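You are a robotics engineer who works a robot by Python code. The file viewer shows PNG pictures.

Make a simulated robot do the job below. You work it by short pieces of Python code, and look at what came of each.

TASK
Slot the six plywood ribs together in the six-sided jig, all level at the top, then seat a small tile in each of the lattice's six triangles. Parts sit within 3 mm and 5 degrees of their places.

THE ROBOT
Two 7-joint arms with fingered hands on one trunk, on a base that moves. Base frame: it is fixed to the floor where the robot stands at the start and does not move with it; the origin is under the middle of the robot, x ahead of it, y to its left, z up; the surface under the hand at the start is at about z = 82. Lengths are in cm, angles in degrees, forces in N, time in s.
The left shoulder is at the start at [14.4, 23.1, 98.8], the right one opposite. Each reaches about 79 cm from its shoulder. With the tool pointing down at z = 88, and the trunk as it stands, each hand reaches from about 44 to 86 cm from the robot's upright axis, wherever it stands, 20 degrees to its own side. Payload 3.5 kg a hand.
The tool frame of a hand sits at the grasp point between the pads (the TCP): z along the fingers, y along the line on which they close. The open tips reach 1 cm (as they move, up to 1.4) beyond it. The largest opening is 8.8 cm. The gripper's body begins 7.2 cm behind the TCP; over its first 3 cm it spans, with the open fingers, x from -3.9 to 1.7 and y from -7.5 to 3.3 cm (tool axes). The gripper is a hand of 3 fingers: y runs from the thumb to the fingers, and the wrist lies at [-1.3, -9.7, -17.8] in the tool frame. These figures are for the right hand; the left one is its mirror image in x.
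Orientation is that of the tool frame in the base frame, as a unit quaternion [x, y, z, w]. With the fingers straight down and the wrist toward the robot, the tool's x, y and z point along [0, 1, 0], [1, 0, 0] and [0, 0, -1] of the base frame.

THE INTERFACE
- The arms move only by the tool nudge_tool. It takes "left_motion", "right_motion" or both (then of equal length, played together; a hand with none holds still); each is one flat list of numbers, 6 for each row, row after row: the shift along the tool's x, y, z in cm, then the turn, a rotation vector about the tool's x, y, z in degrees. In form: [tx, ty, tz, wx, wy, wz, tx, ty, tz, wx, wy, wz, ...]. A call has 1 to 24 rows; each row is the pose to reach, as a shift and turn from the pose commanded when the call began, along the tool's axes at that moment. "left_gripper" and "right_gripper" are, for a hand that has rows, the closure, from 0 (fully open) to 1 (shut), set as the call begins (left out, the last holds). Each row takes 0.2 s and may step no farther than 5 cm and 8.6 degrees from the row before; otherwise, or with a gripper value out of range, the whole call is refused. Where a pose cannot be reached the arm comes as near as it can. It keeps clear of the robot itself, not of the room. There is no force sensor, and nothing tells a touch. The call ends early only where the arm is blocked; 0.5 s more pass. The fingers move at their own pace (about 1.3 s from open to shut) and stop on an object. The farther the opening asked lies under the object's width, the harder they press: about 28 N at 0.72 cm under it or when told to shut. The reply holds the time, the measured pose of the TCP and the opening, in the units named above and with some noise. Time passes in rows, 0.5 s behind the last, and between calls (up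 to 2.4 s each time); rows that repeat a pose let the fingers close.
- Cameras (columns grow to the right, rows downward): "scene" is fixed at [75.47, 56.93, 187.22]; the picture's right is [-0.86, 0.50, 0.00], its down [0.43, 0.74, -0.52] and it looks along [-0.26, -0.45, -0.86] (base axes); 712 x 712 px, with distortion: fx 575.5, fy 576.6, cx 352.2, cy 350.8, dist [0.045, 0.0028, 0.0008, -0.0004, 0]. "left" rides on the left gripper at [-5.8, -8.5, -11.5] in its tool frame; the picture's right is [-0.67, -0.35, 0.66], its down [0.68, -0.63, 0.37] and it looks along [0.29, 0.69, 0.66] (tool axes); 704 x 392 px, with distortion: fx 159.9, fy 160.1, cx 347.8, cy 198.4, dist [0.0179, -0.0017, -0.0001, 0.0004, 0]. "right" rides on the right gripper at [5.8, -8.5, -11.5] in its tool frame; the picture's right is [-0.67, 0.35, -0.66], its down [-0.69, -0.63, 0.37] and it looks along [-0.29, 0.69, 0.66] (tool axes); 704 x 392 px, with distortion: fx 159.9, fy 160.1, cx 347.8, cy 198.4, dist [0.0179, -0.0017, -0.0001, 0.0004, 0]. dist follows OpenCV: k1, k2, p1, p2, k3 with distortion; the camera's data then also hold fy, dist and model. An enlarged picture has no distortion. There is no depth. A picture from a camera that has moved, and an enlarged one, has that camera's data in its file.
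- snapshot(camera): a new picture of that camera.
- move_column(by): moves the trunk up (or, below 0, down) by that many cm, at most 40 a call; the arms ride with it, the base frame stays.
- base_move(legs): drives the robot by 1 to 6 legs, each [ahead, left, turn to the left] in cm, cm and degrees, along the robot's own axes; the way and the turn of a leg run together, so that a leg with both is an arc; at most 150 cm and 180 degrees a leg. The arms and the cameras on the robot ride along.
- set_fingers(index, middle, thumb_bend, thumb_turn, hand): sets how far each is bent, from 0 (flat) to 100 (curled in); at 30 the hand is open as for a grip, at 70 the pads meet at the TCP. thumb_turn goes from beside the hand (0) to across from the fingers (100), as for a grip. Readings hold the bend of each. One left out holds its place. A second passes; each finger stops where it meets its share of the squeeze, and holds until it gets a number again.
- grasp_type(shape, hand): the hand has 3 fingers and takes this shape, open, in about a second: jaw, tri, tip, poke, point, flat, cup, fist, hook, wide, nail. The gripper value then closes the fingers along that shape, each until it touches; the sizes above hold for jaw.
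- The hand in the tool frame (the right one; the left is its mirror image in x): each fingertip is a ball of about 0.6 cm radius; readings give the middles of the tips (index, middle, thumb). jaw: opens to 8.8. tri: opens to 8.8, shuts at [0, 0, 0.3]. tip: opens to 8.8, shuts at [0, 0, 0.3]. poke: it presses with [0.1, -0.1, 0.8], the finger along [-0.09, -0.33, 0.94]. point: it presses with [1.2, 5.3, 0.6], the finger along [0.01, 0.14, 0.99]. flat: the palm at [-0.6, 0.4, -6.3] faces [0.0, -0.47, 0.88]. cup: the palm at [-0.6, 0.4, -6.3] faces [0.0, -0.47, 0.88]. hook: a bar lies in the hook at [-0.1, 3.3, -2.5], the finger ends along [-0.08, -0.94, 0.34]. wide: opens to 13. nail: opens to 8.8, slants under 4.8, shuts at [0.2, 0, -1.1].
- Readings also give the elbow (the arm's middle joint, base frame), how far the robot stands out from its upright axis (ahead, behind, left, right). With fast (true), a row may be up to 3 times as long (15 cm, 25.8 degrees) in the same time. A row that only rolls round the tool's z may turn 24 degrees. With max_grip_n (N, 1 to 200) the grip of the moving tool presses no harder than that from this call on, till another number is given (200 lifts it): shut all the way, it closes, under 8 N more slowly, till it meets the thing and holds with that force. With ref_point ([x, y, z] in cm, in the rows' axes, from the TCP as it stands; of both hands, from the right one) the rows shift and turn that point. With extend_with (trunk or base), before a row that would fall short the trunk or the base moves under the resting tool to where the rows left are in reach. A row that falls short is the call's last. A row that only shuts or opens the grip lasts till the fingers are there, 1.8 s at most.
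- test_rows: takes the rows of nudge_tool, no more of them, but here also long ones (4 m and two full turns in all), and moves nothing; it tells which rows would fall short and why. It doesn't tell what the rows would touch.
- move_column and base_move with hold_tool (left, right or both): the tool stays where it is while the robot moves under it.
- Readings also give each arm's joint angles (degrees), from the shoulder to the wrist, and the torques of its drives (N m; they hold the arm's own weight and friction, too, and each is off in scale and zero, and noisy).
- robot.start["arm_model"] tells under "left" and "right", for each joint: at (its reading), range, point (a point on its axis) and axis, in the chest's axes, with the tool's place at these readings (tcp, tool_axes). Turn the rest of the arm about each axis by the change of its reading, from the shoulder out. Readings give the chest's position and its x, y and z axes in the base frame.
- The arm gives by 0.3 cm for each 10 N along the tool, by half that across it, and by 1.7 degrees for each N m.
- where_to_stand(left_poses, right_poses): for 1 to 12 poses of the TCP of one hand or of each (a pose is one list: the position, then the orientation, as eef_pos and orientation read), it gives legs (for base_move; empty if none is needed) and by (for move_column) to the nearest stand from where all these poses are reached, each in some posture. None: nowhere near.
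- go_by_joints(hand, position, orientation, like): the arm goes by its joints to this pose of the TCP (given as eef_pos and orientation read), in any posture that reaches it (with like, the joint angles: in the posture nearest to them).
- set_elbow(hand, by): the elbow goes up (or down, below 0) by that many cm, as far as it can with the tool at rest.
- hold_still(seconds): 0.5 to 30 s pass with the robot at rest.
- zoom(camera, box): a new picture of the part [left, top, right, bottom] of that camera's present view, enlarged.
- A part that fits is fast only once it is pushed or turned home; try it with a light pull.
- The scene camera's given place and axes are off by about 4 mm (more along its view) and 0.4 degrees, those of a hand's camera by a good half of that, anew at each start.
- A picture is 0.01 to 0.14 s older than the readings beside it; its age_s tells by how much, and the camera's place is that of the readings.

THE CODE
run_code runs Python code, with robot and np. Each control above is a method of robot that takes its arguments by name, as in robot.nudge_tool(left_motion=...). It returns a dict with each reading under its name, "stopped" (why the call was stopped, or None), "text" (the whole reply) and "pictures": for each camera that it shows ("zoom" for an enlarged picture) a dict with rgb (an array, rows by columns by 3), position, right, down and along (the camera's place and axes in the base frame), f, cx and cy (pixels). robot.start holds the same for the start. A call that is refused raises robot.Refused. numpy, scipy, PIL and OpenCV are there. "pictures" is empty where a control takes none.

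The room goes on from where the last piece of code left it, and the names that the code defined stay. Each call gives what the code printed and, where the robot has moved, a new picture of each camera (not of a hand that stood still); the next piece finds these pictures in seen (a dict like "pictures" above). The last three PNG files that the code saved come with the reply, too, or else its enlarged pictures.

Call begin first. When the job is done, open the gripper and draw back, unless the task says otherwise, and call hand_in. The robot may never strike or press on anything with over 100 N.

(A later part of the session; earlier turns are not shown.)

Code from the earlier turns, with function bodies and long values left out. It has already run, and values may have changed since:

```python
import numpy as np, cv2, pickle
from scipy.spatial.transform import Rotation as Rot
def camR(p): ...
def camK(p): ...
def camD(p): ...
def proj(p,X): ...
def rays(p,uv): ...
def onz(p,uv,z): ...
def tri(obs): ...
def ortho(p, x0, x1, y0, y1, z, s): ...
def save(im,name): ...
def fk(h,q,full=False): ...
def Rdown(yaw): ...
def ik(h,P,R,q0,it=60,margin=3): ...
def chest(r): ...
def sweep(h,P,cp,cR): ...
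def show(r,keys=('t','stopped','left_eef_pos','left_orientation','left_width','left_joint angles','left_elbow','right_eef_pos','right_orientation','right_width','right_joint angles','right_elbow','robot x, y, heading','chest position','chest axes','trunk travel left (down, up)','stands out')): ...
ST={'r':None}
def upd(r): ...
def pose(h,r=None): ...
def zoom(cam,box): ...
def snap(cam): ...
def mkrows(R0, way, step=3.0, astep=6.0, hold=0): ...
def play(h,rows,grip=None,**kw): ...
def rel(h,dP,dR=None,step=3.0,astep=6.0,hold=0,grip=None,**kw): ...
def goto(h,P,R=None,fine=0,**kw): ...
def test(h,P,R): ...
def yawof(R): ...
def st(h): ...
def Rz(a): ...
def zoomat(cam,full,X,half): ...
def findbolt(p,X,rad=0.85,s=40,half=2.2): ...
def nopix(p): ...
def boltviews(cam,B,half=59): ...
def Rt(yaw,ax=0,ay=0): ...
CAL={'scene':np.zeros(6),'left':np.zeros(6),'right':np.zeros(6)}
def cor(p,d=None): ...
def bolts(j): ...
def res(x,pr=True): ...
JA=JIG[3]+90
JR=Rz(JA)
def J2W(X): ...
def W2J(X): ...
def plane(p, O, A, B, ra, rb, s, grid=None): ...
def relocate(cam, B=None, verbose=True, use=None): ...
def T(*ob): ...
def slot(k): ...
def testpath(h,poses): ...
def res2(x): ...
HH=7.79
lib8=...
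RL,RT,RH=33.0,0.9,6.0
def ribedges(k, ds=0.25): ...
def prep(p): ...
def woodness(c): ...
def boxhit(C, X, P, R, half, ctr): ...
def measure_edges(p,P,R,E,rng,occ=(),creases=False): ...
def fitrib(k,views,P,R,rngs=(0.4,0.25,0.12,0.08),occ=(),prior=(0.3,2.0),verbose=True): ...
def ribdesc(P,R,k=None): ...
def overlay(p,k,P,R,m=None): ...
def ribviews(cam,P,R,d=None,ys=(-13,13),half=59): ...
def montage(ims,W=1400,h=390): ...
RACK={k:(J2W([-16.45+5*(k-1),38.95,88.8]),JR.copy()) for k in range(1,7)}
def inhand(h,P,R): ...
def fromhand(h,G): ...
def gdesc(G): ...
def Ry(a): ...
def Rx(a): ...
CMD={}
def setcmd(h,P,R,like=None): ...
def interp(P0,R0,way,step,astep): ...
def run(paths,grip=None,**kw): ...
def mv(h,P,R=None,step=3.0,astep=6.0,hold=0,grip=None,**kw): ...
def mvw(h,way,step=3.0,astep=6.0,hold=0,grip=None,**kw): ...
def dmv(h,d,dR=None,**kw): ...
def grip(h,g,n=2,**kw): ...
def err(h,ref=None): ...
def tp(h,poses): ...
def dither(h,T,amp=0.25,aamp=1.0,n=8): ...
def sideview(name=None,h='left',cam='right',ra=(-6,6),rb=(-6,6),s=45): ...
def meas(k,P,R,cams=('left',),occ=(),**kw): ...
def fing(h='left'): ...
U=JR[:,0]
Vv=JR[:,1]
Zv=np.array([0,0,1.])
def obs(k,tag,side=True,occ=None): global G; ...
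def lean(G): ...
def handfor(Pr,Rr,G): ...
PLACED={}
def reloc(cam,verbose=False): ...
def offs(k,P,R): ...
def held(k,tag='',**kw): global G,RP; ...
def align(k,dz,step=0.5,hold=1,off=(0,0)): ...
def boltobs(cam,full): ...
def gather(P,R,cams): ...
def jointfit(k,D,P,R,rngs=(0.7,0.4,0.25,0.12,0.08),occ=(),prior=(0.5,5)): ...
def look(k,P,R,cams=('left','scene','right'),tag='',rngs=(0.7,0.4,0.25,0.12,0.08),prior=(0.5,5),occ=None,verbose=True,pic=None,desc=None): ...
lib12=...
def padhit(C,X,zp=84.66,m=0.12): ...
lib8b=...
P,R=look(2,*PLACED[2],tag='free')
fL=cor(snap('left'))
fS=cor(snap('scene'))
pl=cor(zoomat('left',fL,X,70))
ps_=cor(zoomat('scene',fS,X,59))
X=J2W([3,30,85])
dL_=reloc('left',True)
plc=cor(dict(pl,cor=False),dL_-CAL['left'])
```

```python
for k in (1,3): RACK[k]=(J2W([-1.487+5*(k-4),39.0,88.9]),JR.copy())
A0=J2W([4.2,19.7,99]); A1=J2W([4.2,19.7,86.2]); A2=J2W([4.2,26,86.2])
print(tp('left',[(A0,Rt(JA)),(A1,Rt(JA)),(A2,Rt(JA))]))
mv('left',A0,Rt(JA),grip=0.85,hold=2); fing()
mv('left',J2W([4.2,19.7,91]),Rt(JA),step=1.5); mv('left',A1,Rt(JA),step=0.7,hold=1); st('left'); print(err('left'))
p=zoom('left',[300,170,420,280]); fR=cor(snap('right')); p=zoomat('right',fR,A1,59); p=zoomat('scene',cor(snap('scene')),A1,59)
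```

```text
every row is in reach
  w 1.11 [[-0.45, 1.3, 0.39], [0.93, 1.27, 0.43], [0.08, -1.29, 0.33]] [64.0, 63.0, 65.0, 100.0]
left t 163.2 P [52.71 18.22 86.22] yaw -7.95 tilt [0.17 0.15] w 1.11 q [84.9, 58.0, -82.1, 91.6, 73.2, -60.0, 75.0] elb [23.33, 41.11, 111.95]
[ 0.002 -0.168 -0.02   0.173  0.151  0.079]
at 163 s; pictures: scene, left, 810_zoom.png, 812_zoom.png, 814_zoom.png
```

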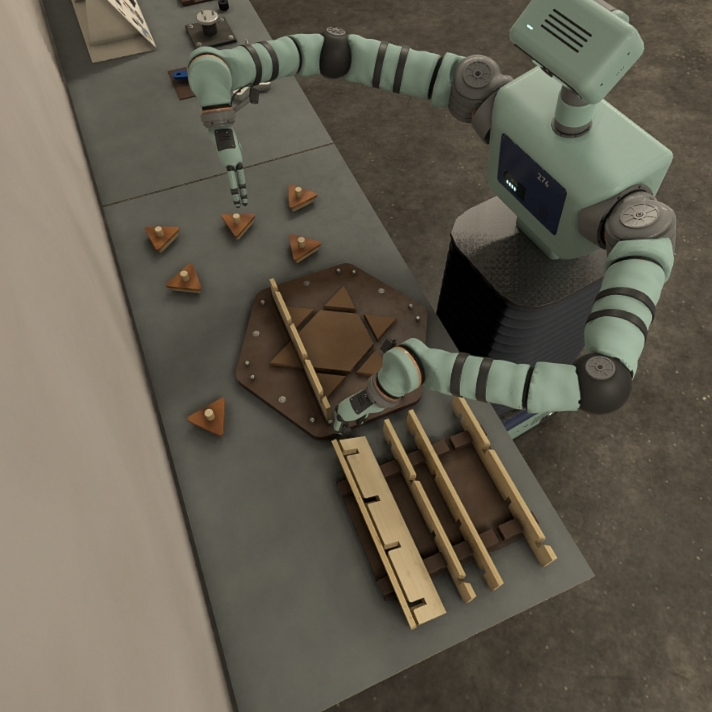

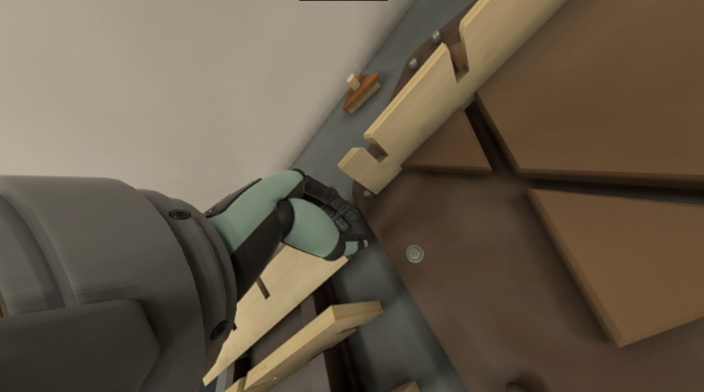

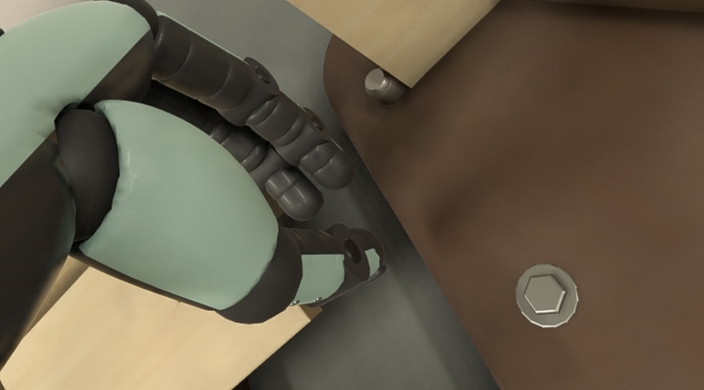

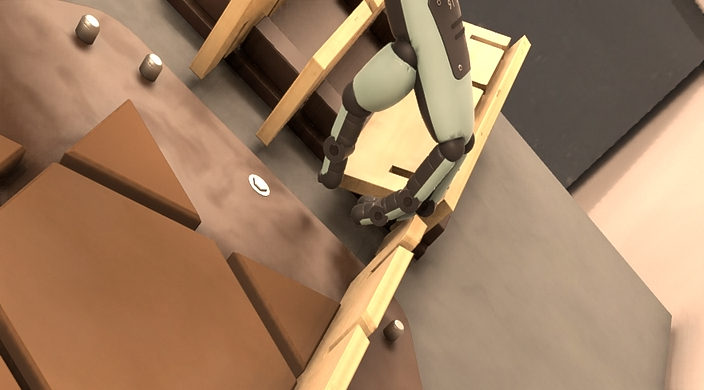

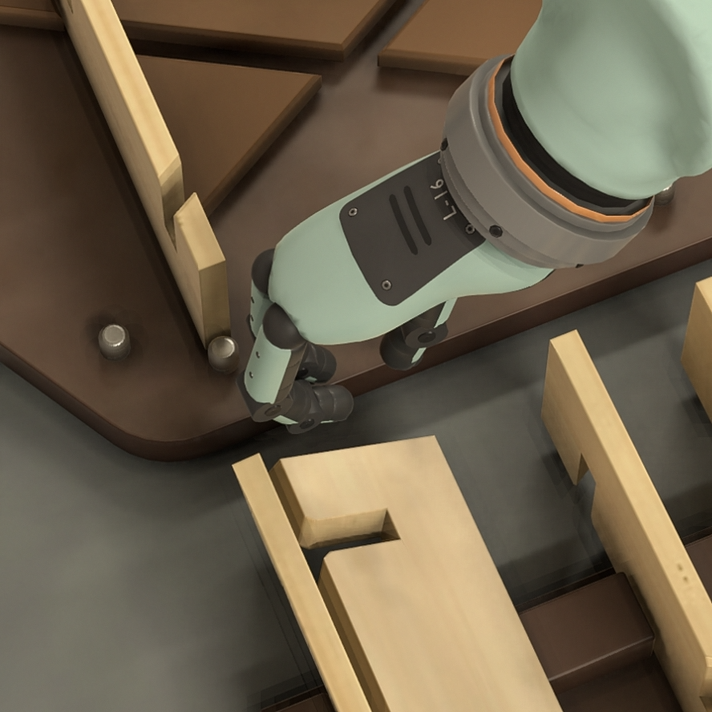

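```python
mv('left',J2W([3.9,19.7,86.2]),step=0.3); mv('left',J2W([3.9,22.8,86.2]),step=0.3,hold=1); st('left'); print(err('left')); fing()
P,R=RACK[5]; P,R=look(5,P+1.8*Vv,R,cams=('scene','right'),desc=True,occ=[RACK[4],RACK[6],PLACED[2]],pic='a.png',prior=(1,5)); RACK[5]=(P,R)
```

```text
left t 166.4 P [52.95 21.35 86.24] yaw -8.03 tilt [0.17 0.15] w 1.22 q [83.5, 61.4, -81.4, 91.2, 74.3, -57.2, 69.9] elb [22.33, 42.23, 111.99]
[ 0.035 -0.059 -0.04   0.173  0.151  0.154]
  w 1.22 [[-0.45, 1.3, 0.39], [0.97, 1.31, 0.31], [0.08, -1.29, 0.33]] [64.0, 64.0, 65.0, 100.0]
 t 166.4 J [ 8.216 40.934 87.616] yawJ 0.21 pitch 0.24 lean 60.16 s:147/0b r:177/5b inl 1.00
at 166 s; pictures: scene, left, a.png
```

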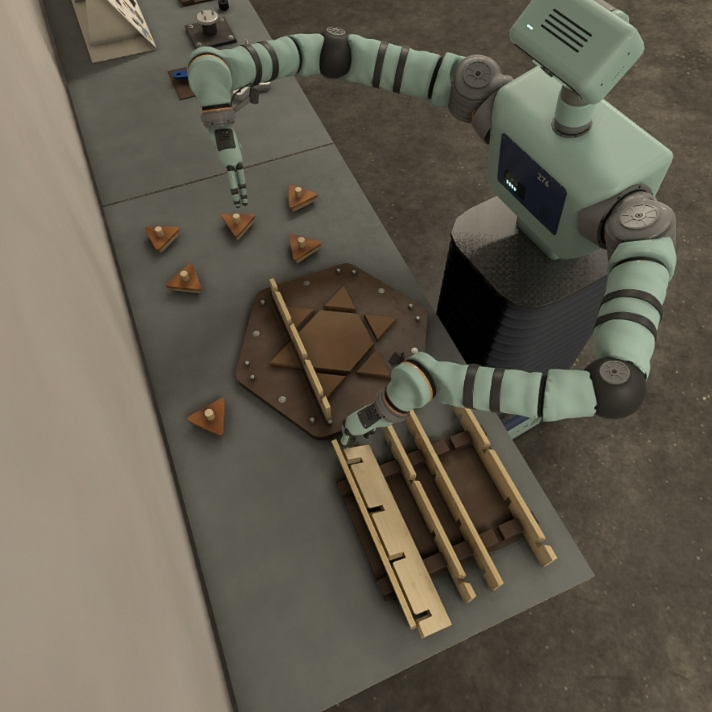

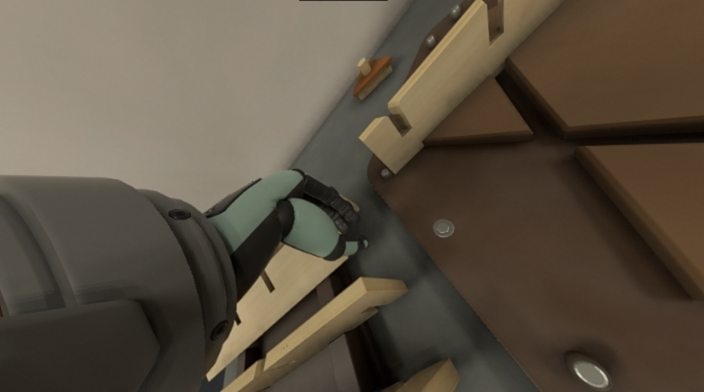

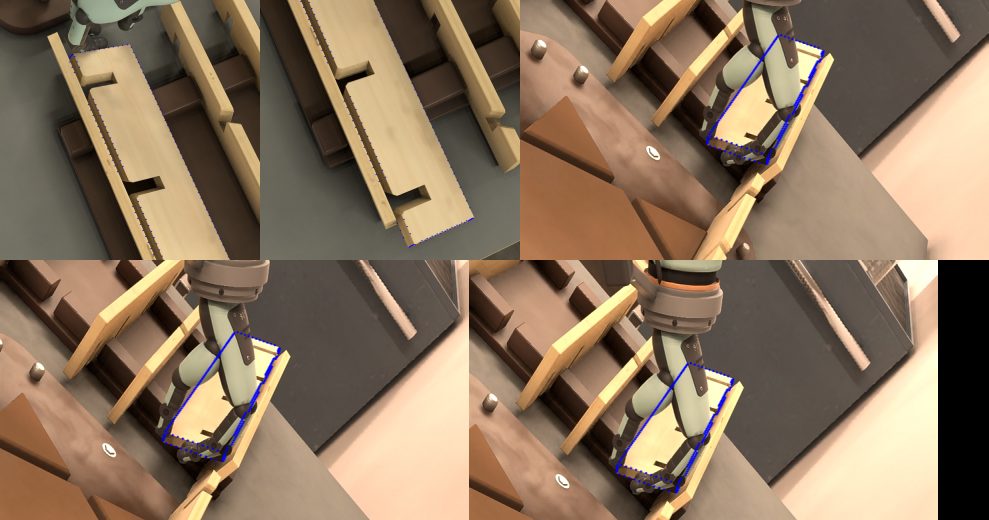

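```python
mv('left',J2W([3.9,25.9,86.2]),step=0.3,hold=1); mv('left',J2W([3.9,25.0,86.4]),step=0.5); mv('left',J2W([3.9,25.0,93]),step=1.0); mv('left',J2W([3.9,25,102]))
P,R=RACK[5]; P,R=look(5,P+3.1*Vv,R,desc=True,occ=[RACK[4],RACK[6],PLACED[2]],prior=(1,5)); RACK[5]=(P,R)
print(tp('left',[(J2W([-4,52,108]),Rt(50))]))
mv('left',J2W([-4,52,108]),Rt(50),hold=2); st('left')
fa=cor(snap('left')); save(fa['rgb'],'a.png')
```

```text
t 172.8 J [ 8.206 43.974 87.576] yawJ 0.10 pitch 0.10 lean 60.17 l:240/3b s:142/0b r:441/6b inl 1.00
every row is in reach
left t 176.2 P [ 49.3   51.42 108.11] yaw 49.87 tilt [-0.28  0.23] w 1.23 q [102.1, 86.5, -82.3, 76.8, 100.9, -95.2, 92.6] elb [13.31, 48.16, 122.2]
at 176 s; pictures: scene, left, a.png
```

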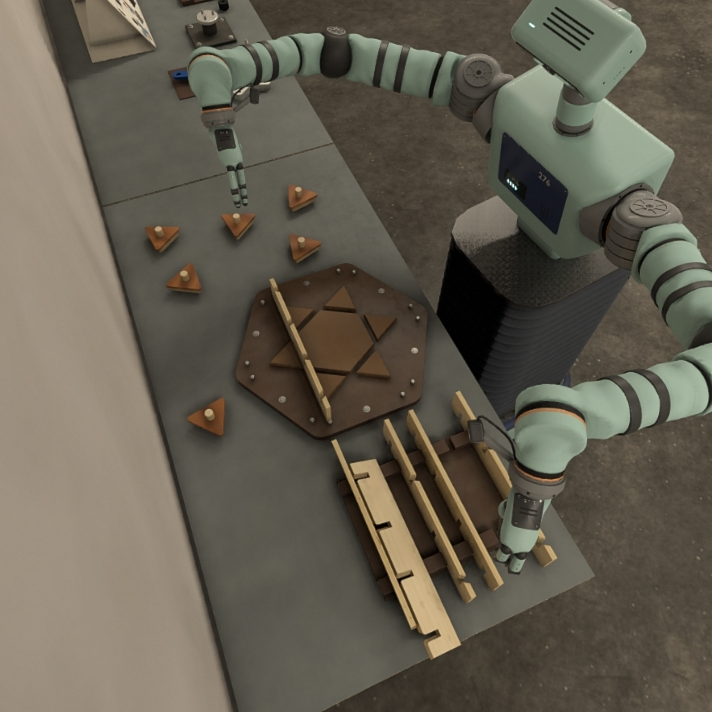

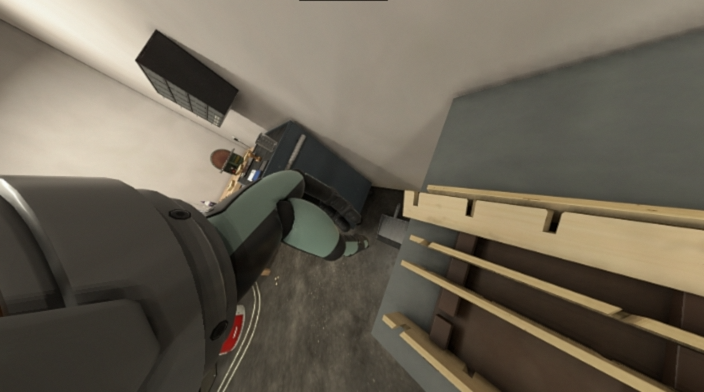

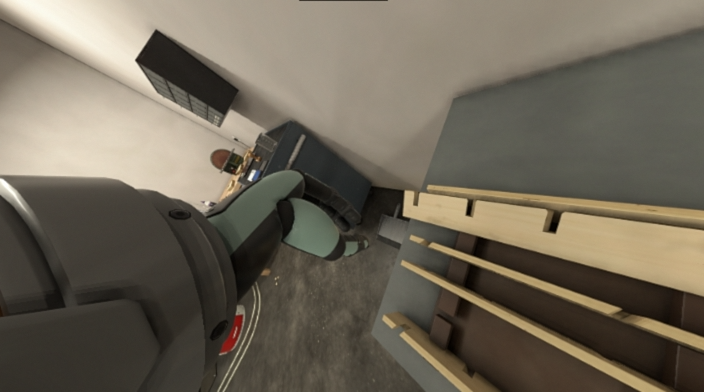

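```python
print(onz(fa,[(360,224),(372,188),(380,234),(398,248),(243,305),(235,350)],0))
print(W2J(onz(fa,[(373,334),(454,97)],82.1)))
P5,R5=RACK[5]
FOOT=P5+R5@[0,0,-6]; print(W2J(FOOT))
def endgrip(Pr,Rr,phi=25,d=3.4,inn=1.3):
    ex,ey,ez=Rr.T; z=-(np.cos(np.radians(phi))*ey+np.sin(np.radians(phi))*ez); y=ex
    return Pr+Rr@[0,RL/2-inn,d-6],np.stack([np.cross(y,z),y,z],1)
def leaned(th,foot=None):
    Rr=JR@Ry(th); f=FOOT if foot is None else foot; return f+Rr@[0,0,6],Rr
poses=[endgrip(*leaned(th)) for th in (60,40,20,0)]
poses=[(poses[0][0]-6*poses[0][1][:,2],poses[0][1])]+poses
qp=lambda P,R:[float(v) for v in np.r_[P,Rot.from_matrix(R).as_quat()]]
cen=J2W([3.5,44,88.5])
print(robot.where_to_stand(left_poses=[qp(*p) for p in poses],right_poses=[qp(cen,Rt(JA)),qp(cen+[0,0,10],Rt(JA))])['text'])
cp,cR=chest(ST['r']); print(cp,ST['r']['robot x, y, heading'])
for dx,dy in [(5,35),(8,45),(10,55),(5,55),(10,65)]:
    cpp=cp+[dx,dy,0]; out=[]
    q=np.array(ST['r']['left_joint angles'])
    seq=interp(J2W([-4,52,108])+[dx,dy,0],Rt(-20),[(poses[0][0]+[0,0,10],poses[0][1])]+poses,4,10)
    ok_all=True
    for P,R in seq:
        q,ok=ik('left',cR.T@(P-cpp),cR.T@R,q); ok_all&=ok
        if any(np.allclose(P,p[0]) for p in (poses[1],poses[-1])): out.append((ok,q.round(0),(cpp+cR@fk('left',q,True)[3][3]).round(0)))
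    print(dx,dy,ok_all,out)
```

```text
[[  64.68   143.576    0.   ]
 [ 102.954  140.846    0.   ]
 [  59.628  119.013    0.   ]
 [  52.405  100.703    0.   ]
 [ -94.394  331.124    0.   ]
 [-134.725  298.897    0.   ]]
[[-23.806  59.506  82.1  ]
 [ 38.115  59.806  82.1  ]]
[ 3.001 43.975 84.591]
legs: [[22.5, 37.5, 0.0], [0.0, 0.0, -15.0]]
by: 0.0
[ -7.03  -0.04 112.14] [-9.76, -0.31, 0.2]
5 35 False [(False, array([  76.,   40.,  -64.,   25.,  160., -104.,   70.]), array([ 31.,  69., 105.])), (True, array([ 50.,  55., -41.,  65., 152., -52.,   6.]), array([ 22.,  79., 100.]))]
8 45 False [(True, array([ 79.,  32., -66.,  27., 158., -96.,  72.]), array([ 35.,  75., 105.])), (True, array([ 48.,  53., -44.,  84., 130., -33.,  19.]), array([25., 88., 98.]))]
10 55 True [(True, array([ 80.,  31., -72.,  44., 152., -77.,  78.]), array([ 37.,  84., 105.])), (True, array([ 61.,  50., -65.,  91., 104., -11.,  43.]), array([ 31.,  96., 101.]))]
5 55 False [(False, array([ 85.,  15., -72.,   7., 161., -93.,  70.]), array([ 33.,  75., 105.])), (False, array([ 78.,  14., -44.,   5., 161., -75.,  -5.]), array([ 32.,  76., 102.]))]
10 65 False [(True, array([ 86.,  15., -77.,  29., 155., -74.,  78.]), array([ 38.,  85., 105.])), (True, array([  98.,   35., -116.,   86.,  111.,   27.,   52.]), array([ 38.,  94., 113.]))]
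at 176 s; pictures: scene
```

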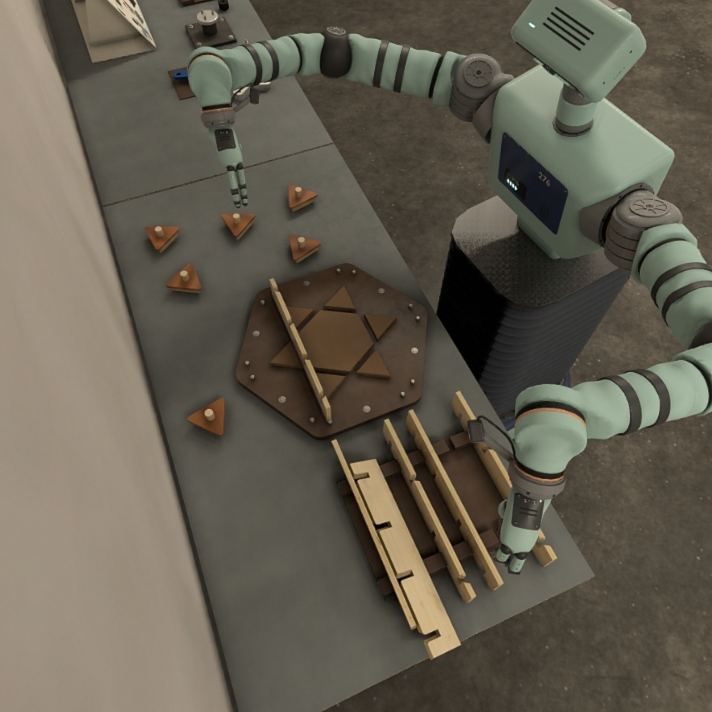

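```python
mv('left',[42,32,108],Rt(-20)); 
def basego(x,y,hd):
    bx,by,bh=ST['r']['robot x, y, heading']; d=Rz(-bh)@[x-bx,y-by,0]
    r=upd(robot.base_move(legs=[[float(d[0]),float(d[1]),0.0],[0.0,0.0,float(hd-bh)]] if abs(hd-bh)>1 else [[float(d[0]),float(d[1]),0.0]]))
    print(r['stopped'],r['robot x, y, heading'],r['chest position'])
    r=upd(robot.hold_still(seconds=2.0))
    for h in ('left','right'): CMD[h]=pose(h)
basego(4,54,-8); st('left'); st('right')
print(tp('left',[(poses[0][0]+[0,0,12],poses[0][1])]+poses))
```

```text
None [3.89, 54.85, -8.0] [6.69, 54.62, 111.72]
left t 185.2 P [ 59.58  79.34 108.06] yaw -27.99 tilt [0.1  0.06] w 1.23 q [101.4, 97.4, -75.5, 109.2, 118.7, -70.6, 37.1] elb [29.11, 102.28, 122.41]
right t 185.2 P [ 58.74  14.78 103.99] yaw 63.99 tilt [-0.14 -0.09] w 8.78 q [85.8, 69.6, -55.5, 62.7, -91.0, 100.2, 91.3] elb [27.21, 6.35, 115.78]
every row is in reach
at 185 s; pictures: scene, right, left
```

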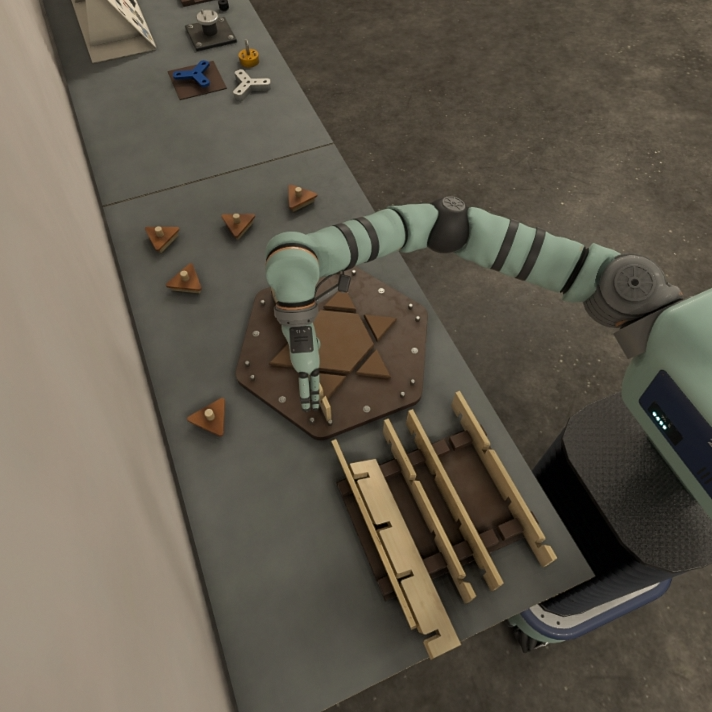

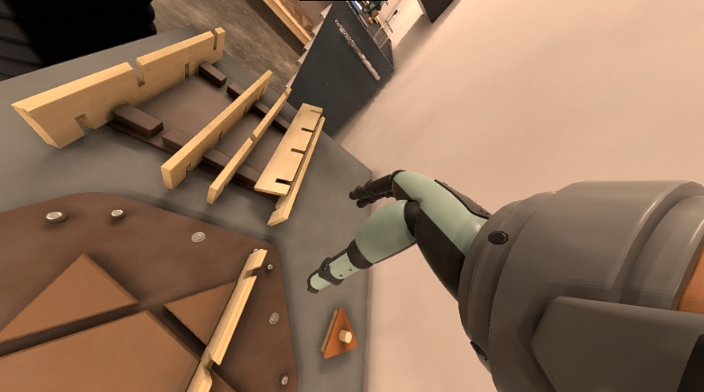

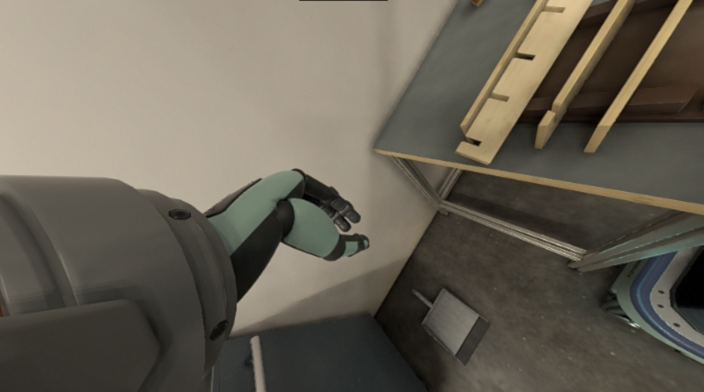

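```python
relocate('right')
Pg,Rg=endgrip(*RACK[5],d=3.0)
pre=Pg-6*Rg[:,2]
mvw('left',[(pre+[0,0,12],Rg)],grip=0.7,step=2.5); setcmd('left',pre+[0,0,4],Rg); mv('left',pre,Rg,step=1,hold=2); st('left'); print(err('left'))
OC5=[RACK[4],RACK[6],PLACED[2]]
Pl,Rl=look(5,*RACK[5],cams=('left',),desc=True,occ=OC5,tag='left only',pic='a.png')
Pa,Ra=look(5,*RACK[5],desc=True,occ=OC5,tag='all')
```

```text
right bolts [3, 4] delta [-0.016  0.01  -0.029  0.016 -0.044 -0.044] rms 0.002
left t 191.1 P [62.57 62.3  87.24] yaw -8.05 tilt [ 53.37 -58.56] w 2.45 q [66.9, 55.8, -60.5, 70.2, 145.9, -74.9, 84.4] elb [40.52, 92.39, 104.74]
[ 0.129  0.089 -0.056  0.129  0.247  0.053]
left only t 191.1 J [ 8.151 43.92  87.598] yawJ -0.12 pitch -0.24 lean 59.96 l:352/0b inl 1.00
all t 191.1 J [ 8.193 43.976 87.56 ] yawJ -0.00 pitch -0.03 lean 59.95 l:363/0b s:143/0b r:284/2b inl 1.00
at 191 s; pictures: scene, left, a.png
```

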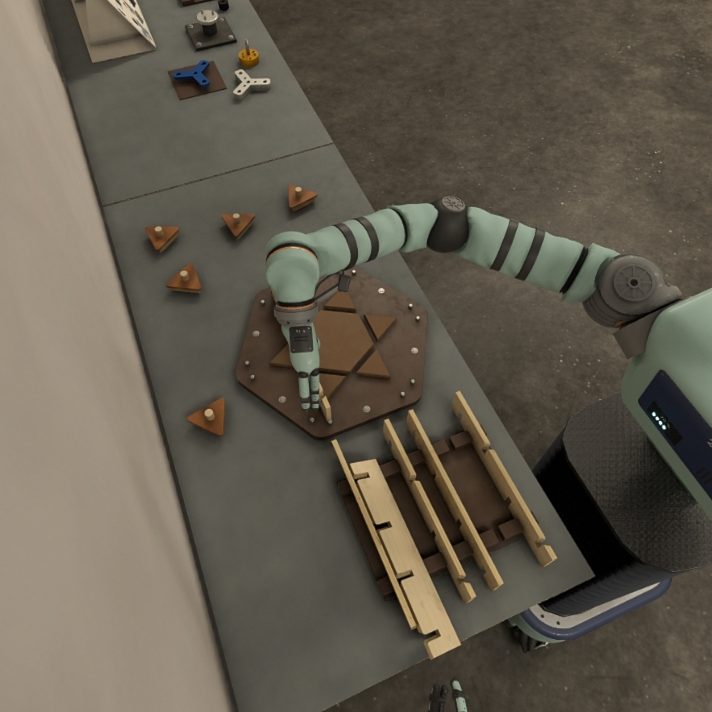

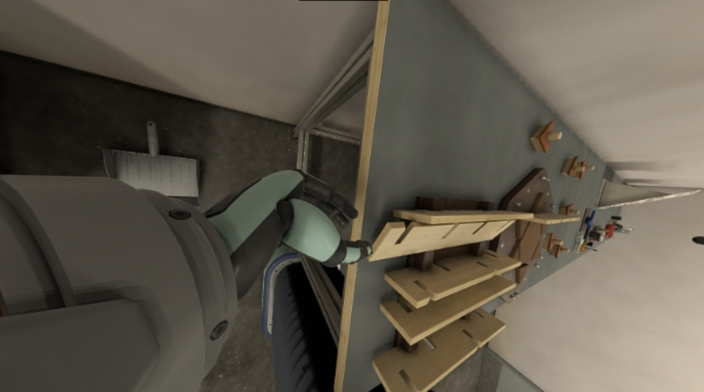

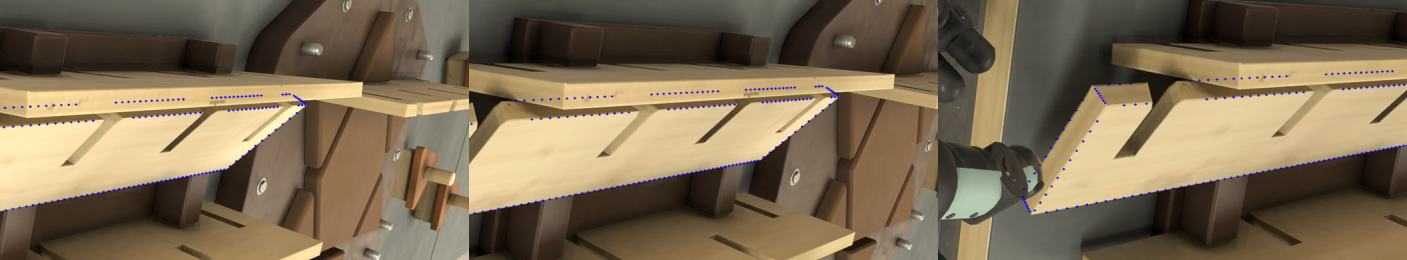

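```python
RACK[5]=(Pa,Ra); FOOT=Pa+Ra@[0,0,-6]
Pg,Rg=endgrip(*RACK[5],d=3.0); Pg=Pg+0.15*Rg[:,1]
mv('left',Pg-2.5*Rg[:,2],Rg,step=1); mv('left',Pg,Rg,step=0.5,hold=1); print(err('left'))
pa_=zoom('left',[300,170,420,280])
grip('left',1.0,max_grip_n=6); upd(robot.hold_still(seconds=1)); fing()
grip('left',1.0,max_grip_n=10); upd(robot.hold_still(seconds=1)); fing()
pb_=zoom('left',[300,170,420,280])
P,R=look(5,*RACK[5],desc=True,occ=OC5,tag='gripped')
G=(CMD['left'][1].T@(P-CMD['left'][0]),CMD['left'][1].T@R)
save(np.vstack([pa_['rgb'],pb_['rgb']]),'a.png')
```

```text
[ 0.07  -0.198  0.008  0.173  0.296 -0.165]
  w 0.23 [[-0.37, 0.57, 0.41], [0.92, 0.7, 0.35], [0.0, -1.09, 0.29]] [69.0, 69.0, 67.0, 100.0]
  w 0.27 [[-0.41, 0.53, 0.33], [0.86, 0.63, 0.29], [0.14, -1.17, 0.28]] [70.0, 70.0, 66.0, 100.0]
gripped t 198.8 J [ 8.178 43.972 87.621] yawJ 0.02 pitch -0.13 lean 59.38 l:325/0b s:142/0b r:281/2b inl 1.00
at 199 s; pictures: scene, left, a.png
```

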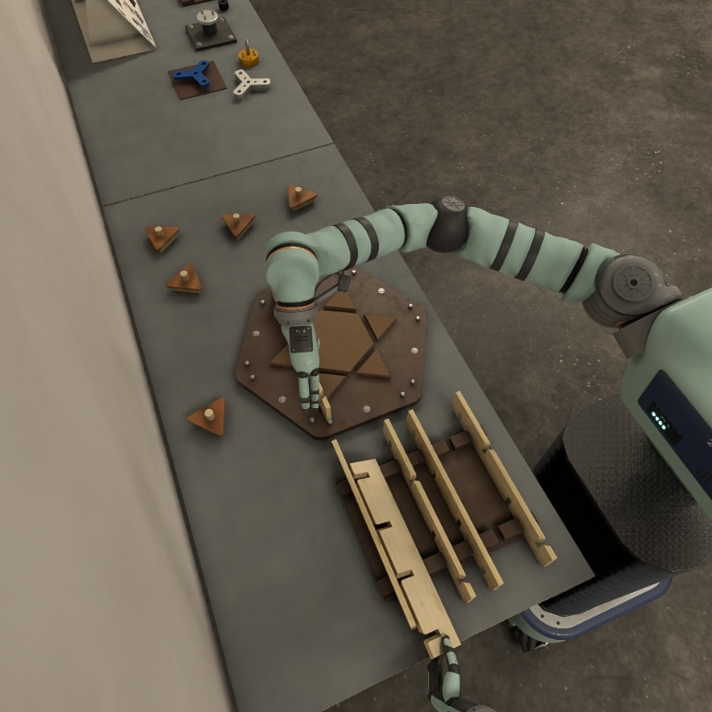

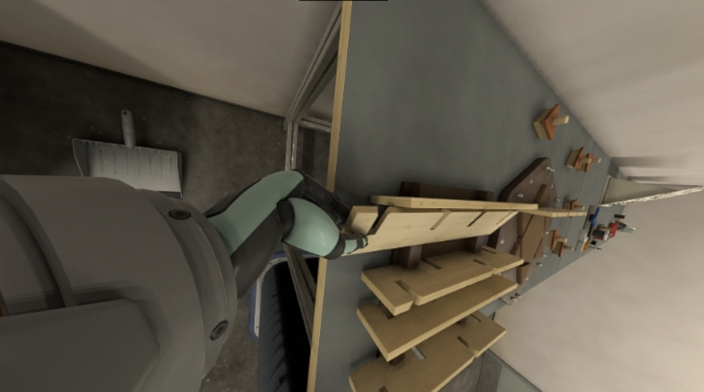

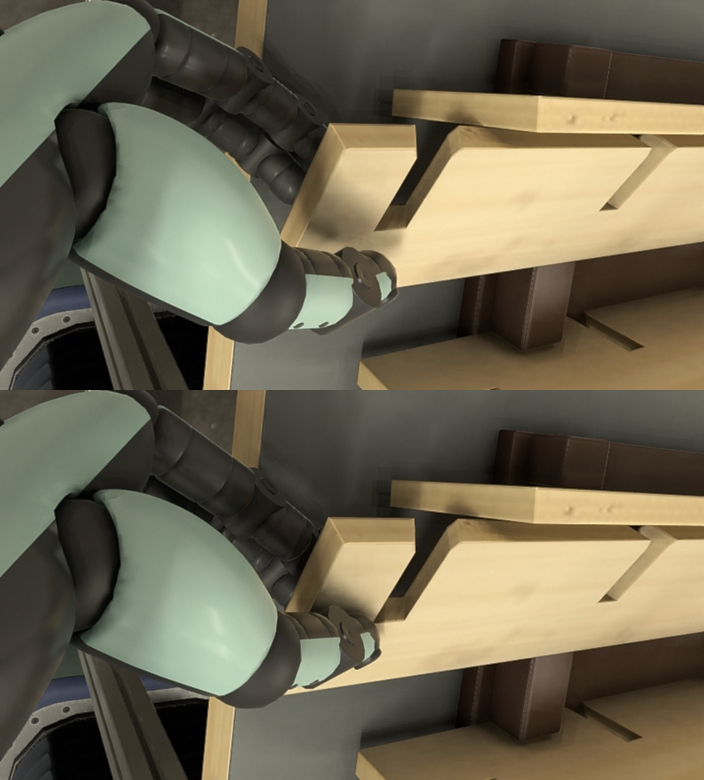

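```python
def wedge(th,dz=0.0):
    t=np.radians(th)
    if th>=35:
        C=np.array([2.95,84.7])+1.1*np.cos(t)*np.array([np.cos(t),-np.sin(t)]); f=C-0.45*np.array([np.cos(t),-np.sin(t)])
    else:
        f=np.array([min(3.5,4.05-(0.45+0.25*np.sin(t))/np.cos(t)),84.45])
    return leaned(th,J2W([f[0],43.97,f[1]+dz]))
G5=G
def roll(a,b):
    ths=np.linspace(a,b,int(abs(a-b)/1.5)+1)[1:]
    w=[handfor(*wedge(t),G5) for t in ths]; run({'left':w+[w[-1]]})
def chk5(th,tag,**kw):
    P,R=CMD['left'][0]+CMD['left'][1]@G[0],CMD['left'][1]@G[1]
    P,R=look(5,P,R,desc=True,occ=OC5,tag=tag,**kw)
    print('   feet',W2J(P+R@[0,-14,-6]),W2J(P+R@[0,4,-6]),'want',W2J(wedge(th)[0]+wedge(th)[1]@[0,0,-6])); fing()
    return P,R
def leanof(R): return np.degrees(np.arctan2((JR.T@R)[0,2],(JR.T@R)[2,2]))
roll(59.4,50); P,R=chk5(50,'50',pic='a.png'); G=(CMD['left'][1].T@(P-CMD['left'][0]),CMD['left'][1].T@R)
if abs(leanof(R)-50)<5:
    roll(50,38); P,R=chk5(38,'38',pic='a.png'); G=(CMD['left'][1].T@(P-CMD['left'][0]),CMD['left'][1].T@R)
```

```text
50 t 200.3 J [ 7.749 43.794 87.79 ] yawJ -0.21 pitch -0.41 lean 52.08 l:463/0b s:224/0b r:249/2b inl 0.99
   feet [ 3.05  29.764 84.17 ] [ 3.005 47.764 84.084] want [ 3.115 43.97  84.503]
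  w 0.2 [[-0.41, 0.53, 0.33], [0.86, 0.63, 0.29], [0.06, -1.06, 0.25]] [69.0, 70.0, 66.0, 100.0]
38 t 202.3 J [ 7.057 43.97  89.013] yawJ -0.08 pitch -0.12 lean 39.08 l:484/0b s:243/0b r:451/2b inl 1.00
   feet [ 3.274 29.962 84.379] [ 3.275 47.962 84.349] want [ 3.278 43.97  84.443]
  w 0.2 [[-0.41, 0.53, 0.33], [0.86, 0.63, 0.29], [0.18, -1.19, 0.37]] [69.0, 70.0, 66.0, 100.0]
at 202 s; pictures: scene, left, a.png
```

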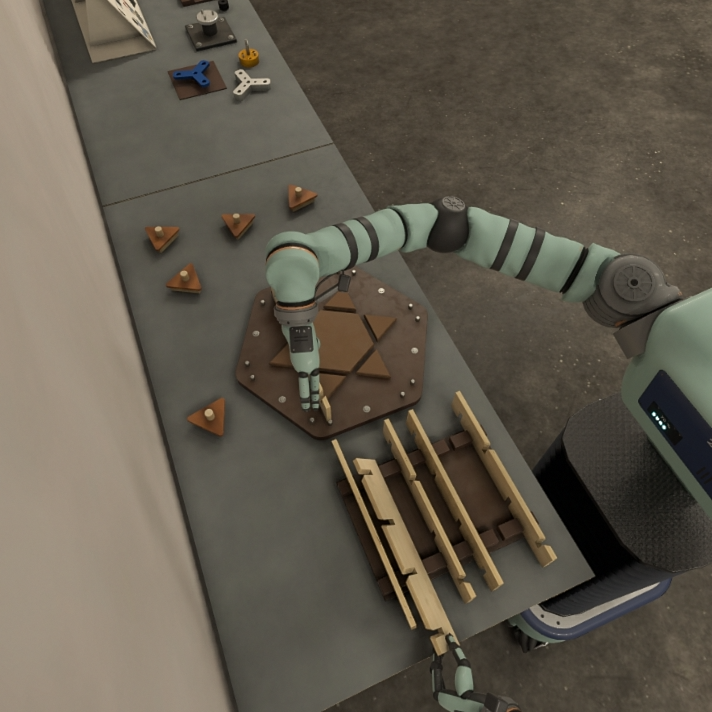

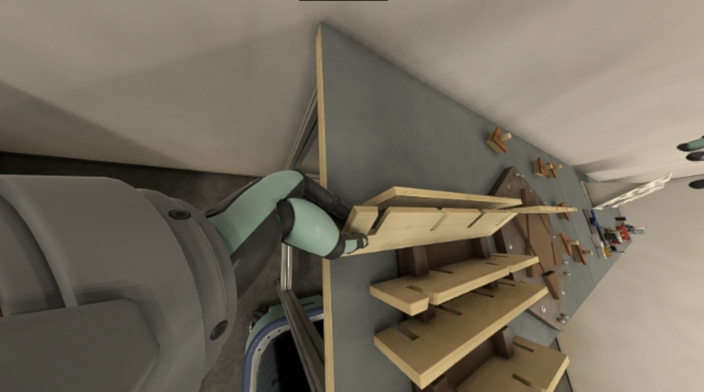

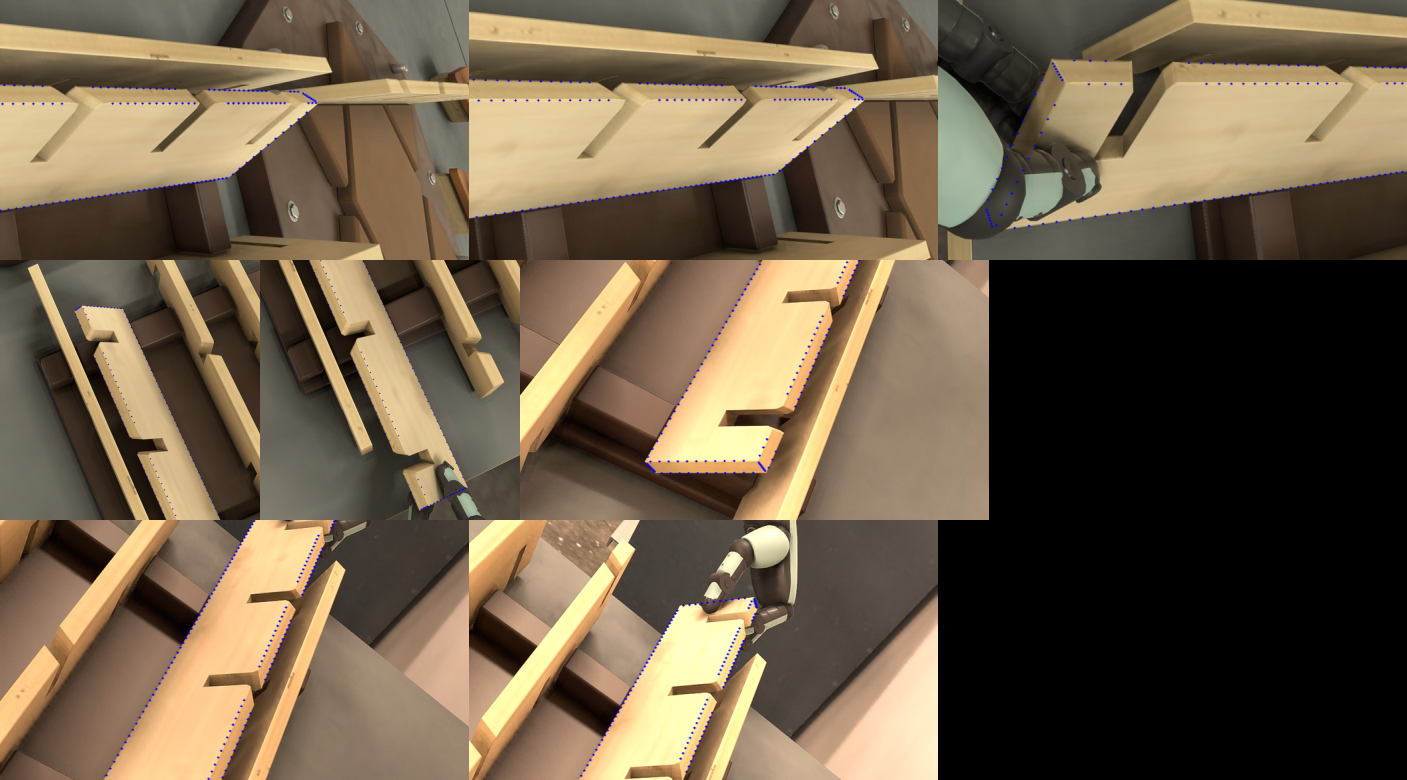

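```python
def newG(P,R):
    global G
    G=(CMD['left'][1].T@(P-CMD['left'][0]),CMD['left'][1].T@R)
roll(38,20); P,R=chk5(20,'20'); newG(P,R)
if abs(leanof(R)-20)<5:
    roll(20,0); P,R=chk5(0,'0',pic='a.png'); newG(P,R)
st('left')
```

```text
20 t 205.0 J [ 5.419 43.925 89.853] yawJ 0.00 pitch 0.46 lean 19.49 l:489/0b s:226/0b r:438/2b inl 1.00
   feet [ 3.38  29.974 84.091] [ 3.428 47.973 84.228] want [ 3.48 43.97 84.45]
  w 0.22 [[-0.46, 0.43, 0.31], [0.86, 0.63, 0.29], [0.18, -1.19, 0.37]] [70.0, 70.0, 66.0, 100.0]
0 t 208.0 J [ 3.323 43.87  89.481] yawJ -0.46 pitch 2.29 lean -2.38 l:429/0b s:238/0b r:322/2b inl 1.00
   feet [ 3.486 30.12  82.931] [ 3.599 48.105 83.651] want [ 3.5  43.97 84.45]
  w 0.22 [[-0.46, 0.43, 0.31], [0.86, 0.63, 0.29], [0.18, -1.19, 0.37]] [70.0, 70.0, 66.0, 100.0]
left t 208.0 P [57.82 57.37 87.42] yaw -7.90 tilt [  0.58 -64.74] w 0.22 q [42.8, 60.5, -49.4, 107.5, 66.6, -15.3, 79.0] elb [33.23, 98.14, 98.8]
at 208 s; pictures: scene, left, a.png
```

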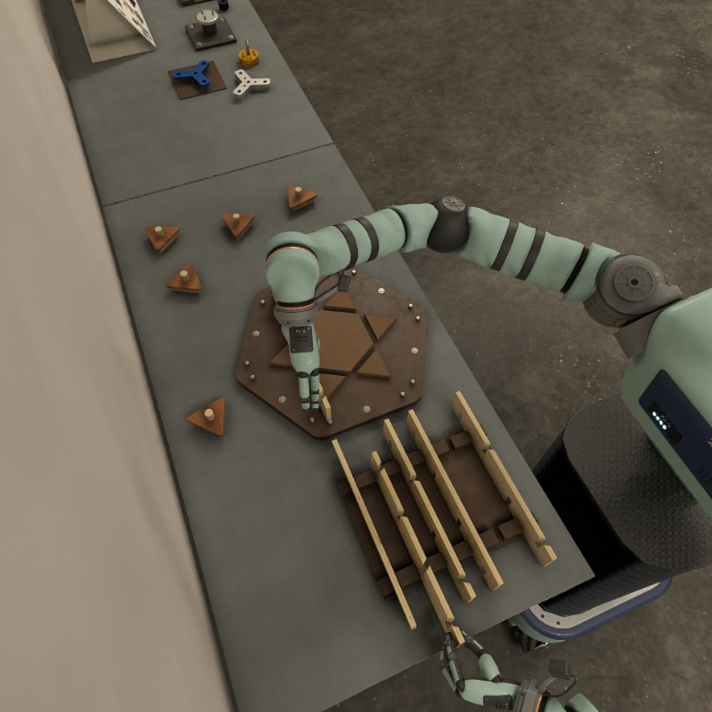

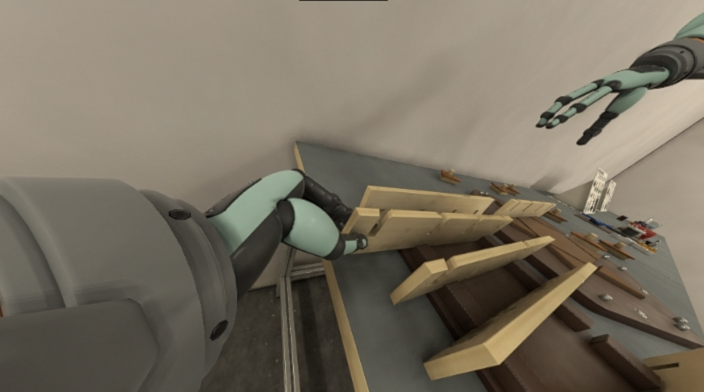

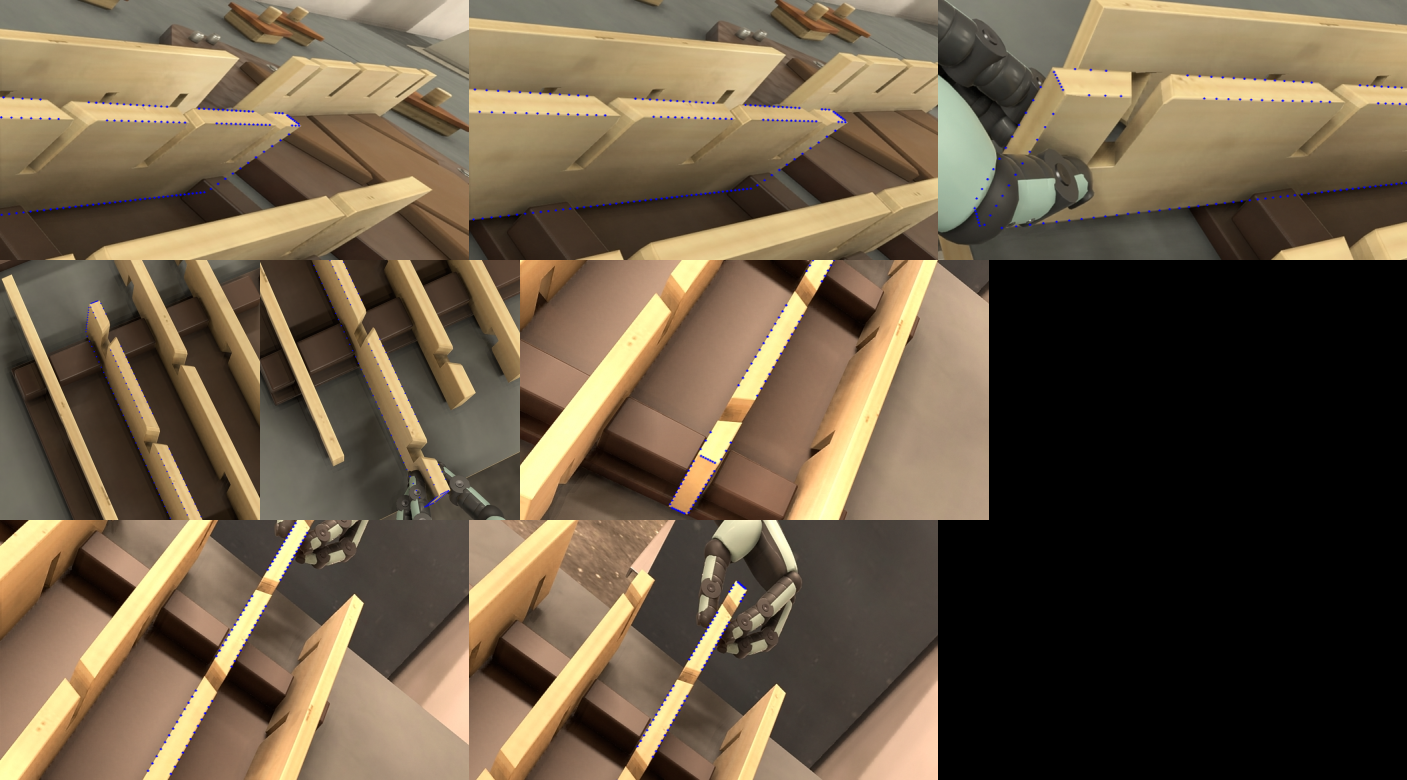

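```python
dmv('left',-1.15*Zv+0.1*U,step=0.25,hold=1)
grip('left',0.7,n=4); fing()
Rg=CMD['left'][1]
dmv('left',-5*Rg[:,2],step=0.8)
P,R=look(5,J2W([3.5,43.9,88.9]),JR,desc=True,occ=OC5,tag='free'); RACK[5]=(P,R)
way=[(CMD['left'][0]+[0,3,14],Rg),([58,76,108],Rt(-28))]
print(tp('left',way)); mvw('left',way); st('left')
```

```text
w 2.3 [[-0.54, 1.93, 0.4], [0.92, 1.93, 0.28], [0.04, -2.12, 0.29]] [57.0, 58.0, 59.0, 100.0]
free t 213.8 J [ 3.532 43.888 88.876] yawJ -0.40 pitch -0.03 lean -0.18 l:454/0b s:239/0b r:201/2b inl 1.00
left hand would fall short: row 2 (row 2: joint 3, 7 at its end (1 is at the shoulder); short by 7.3 cm and 39.0 degrees; another posture of the arm reaches the last pose; with extend_with the robot looks for a place from which the rows are in reach)
STOPPED None ['left hand out of reach, approached as far as the arm can: row 11 (row 11: joint 3, 7 at its end (1 is at the shoulder); short by 0.9 cm and 5.0 degrees)']
Traceback (most recent call last):
  File "code49", line 8, in <module>
    print(tp('left',way)); mvw('left',way); st('left')
                           ~~~^^^^^^^^^^^^
RuntimeError: move ended early
at 217 s; pictures: scene, left, 1032_zoom.png, 1033_zoom.png, 1034_zoom.png
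```

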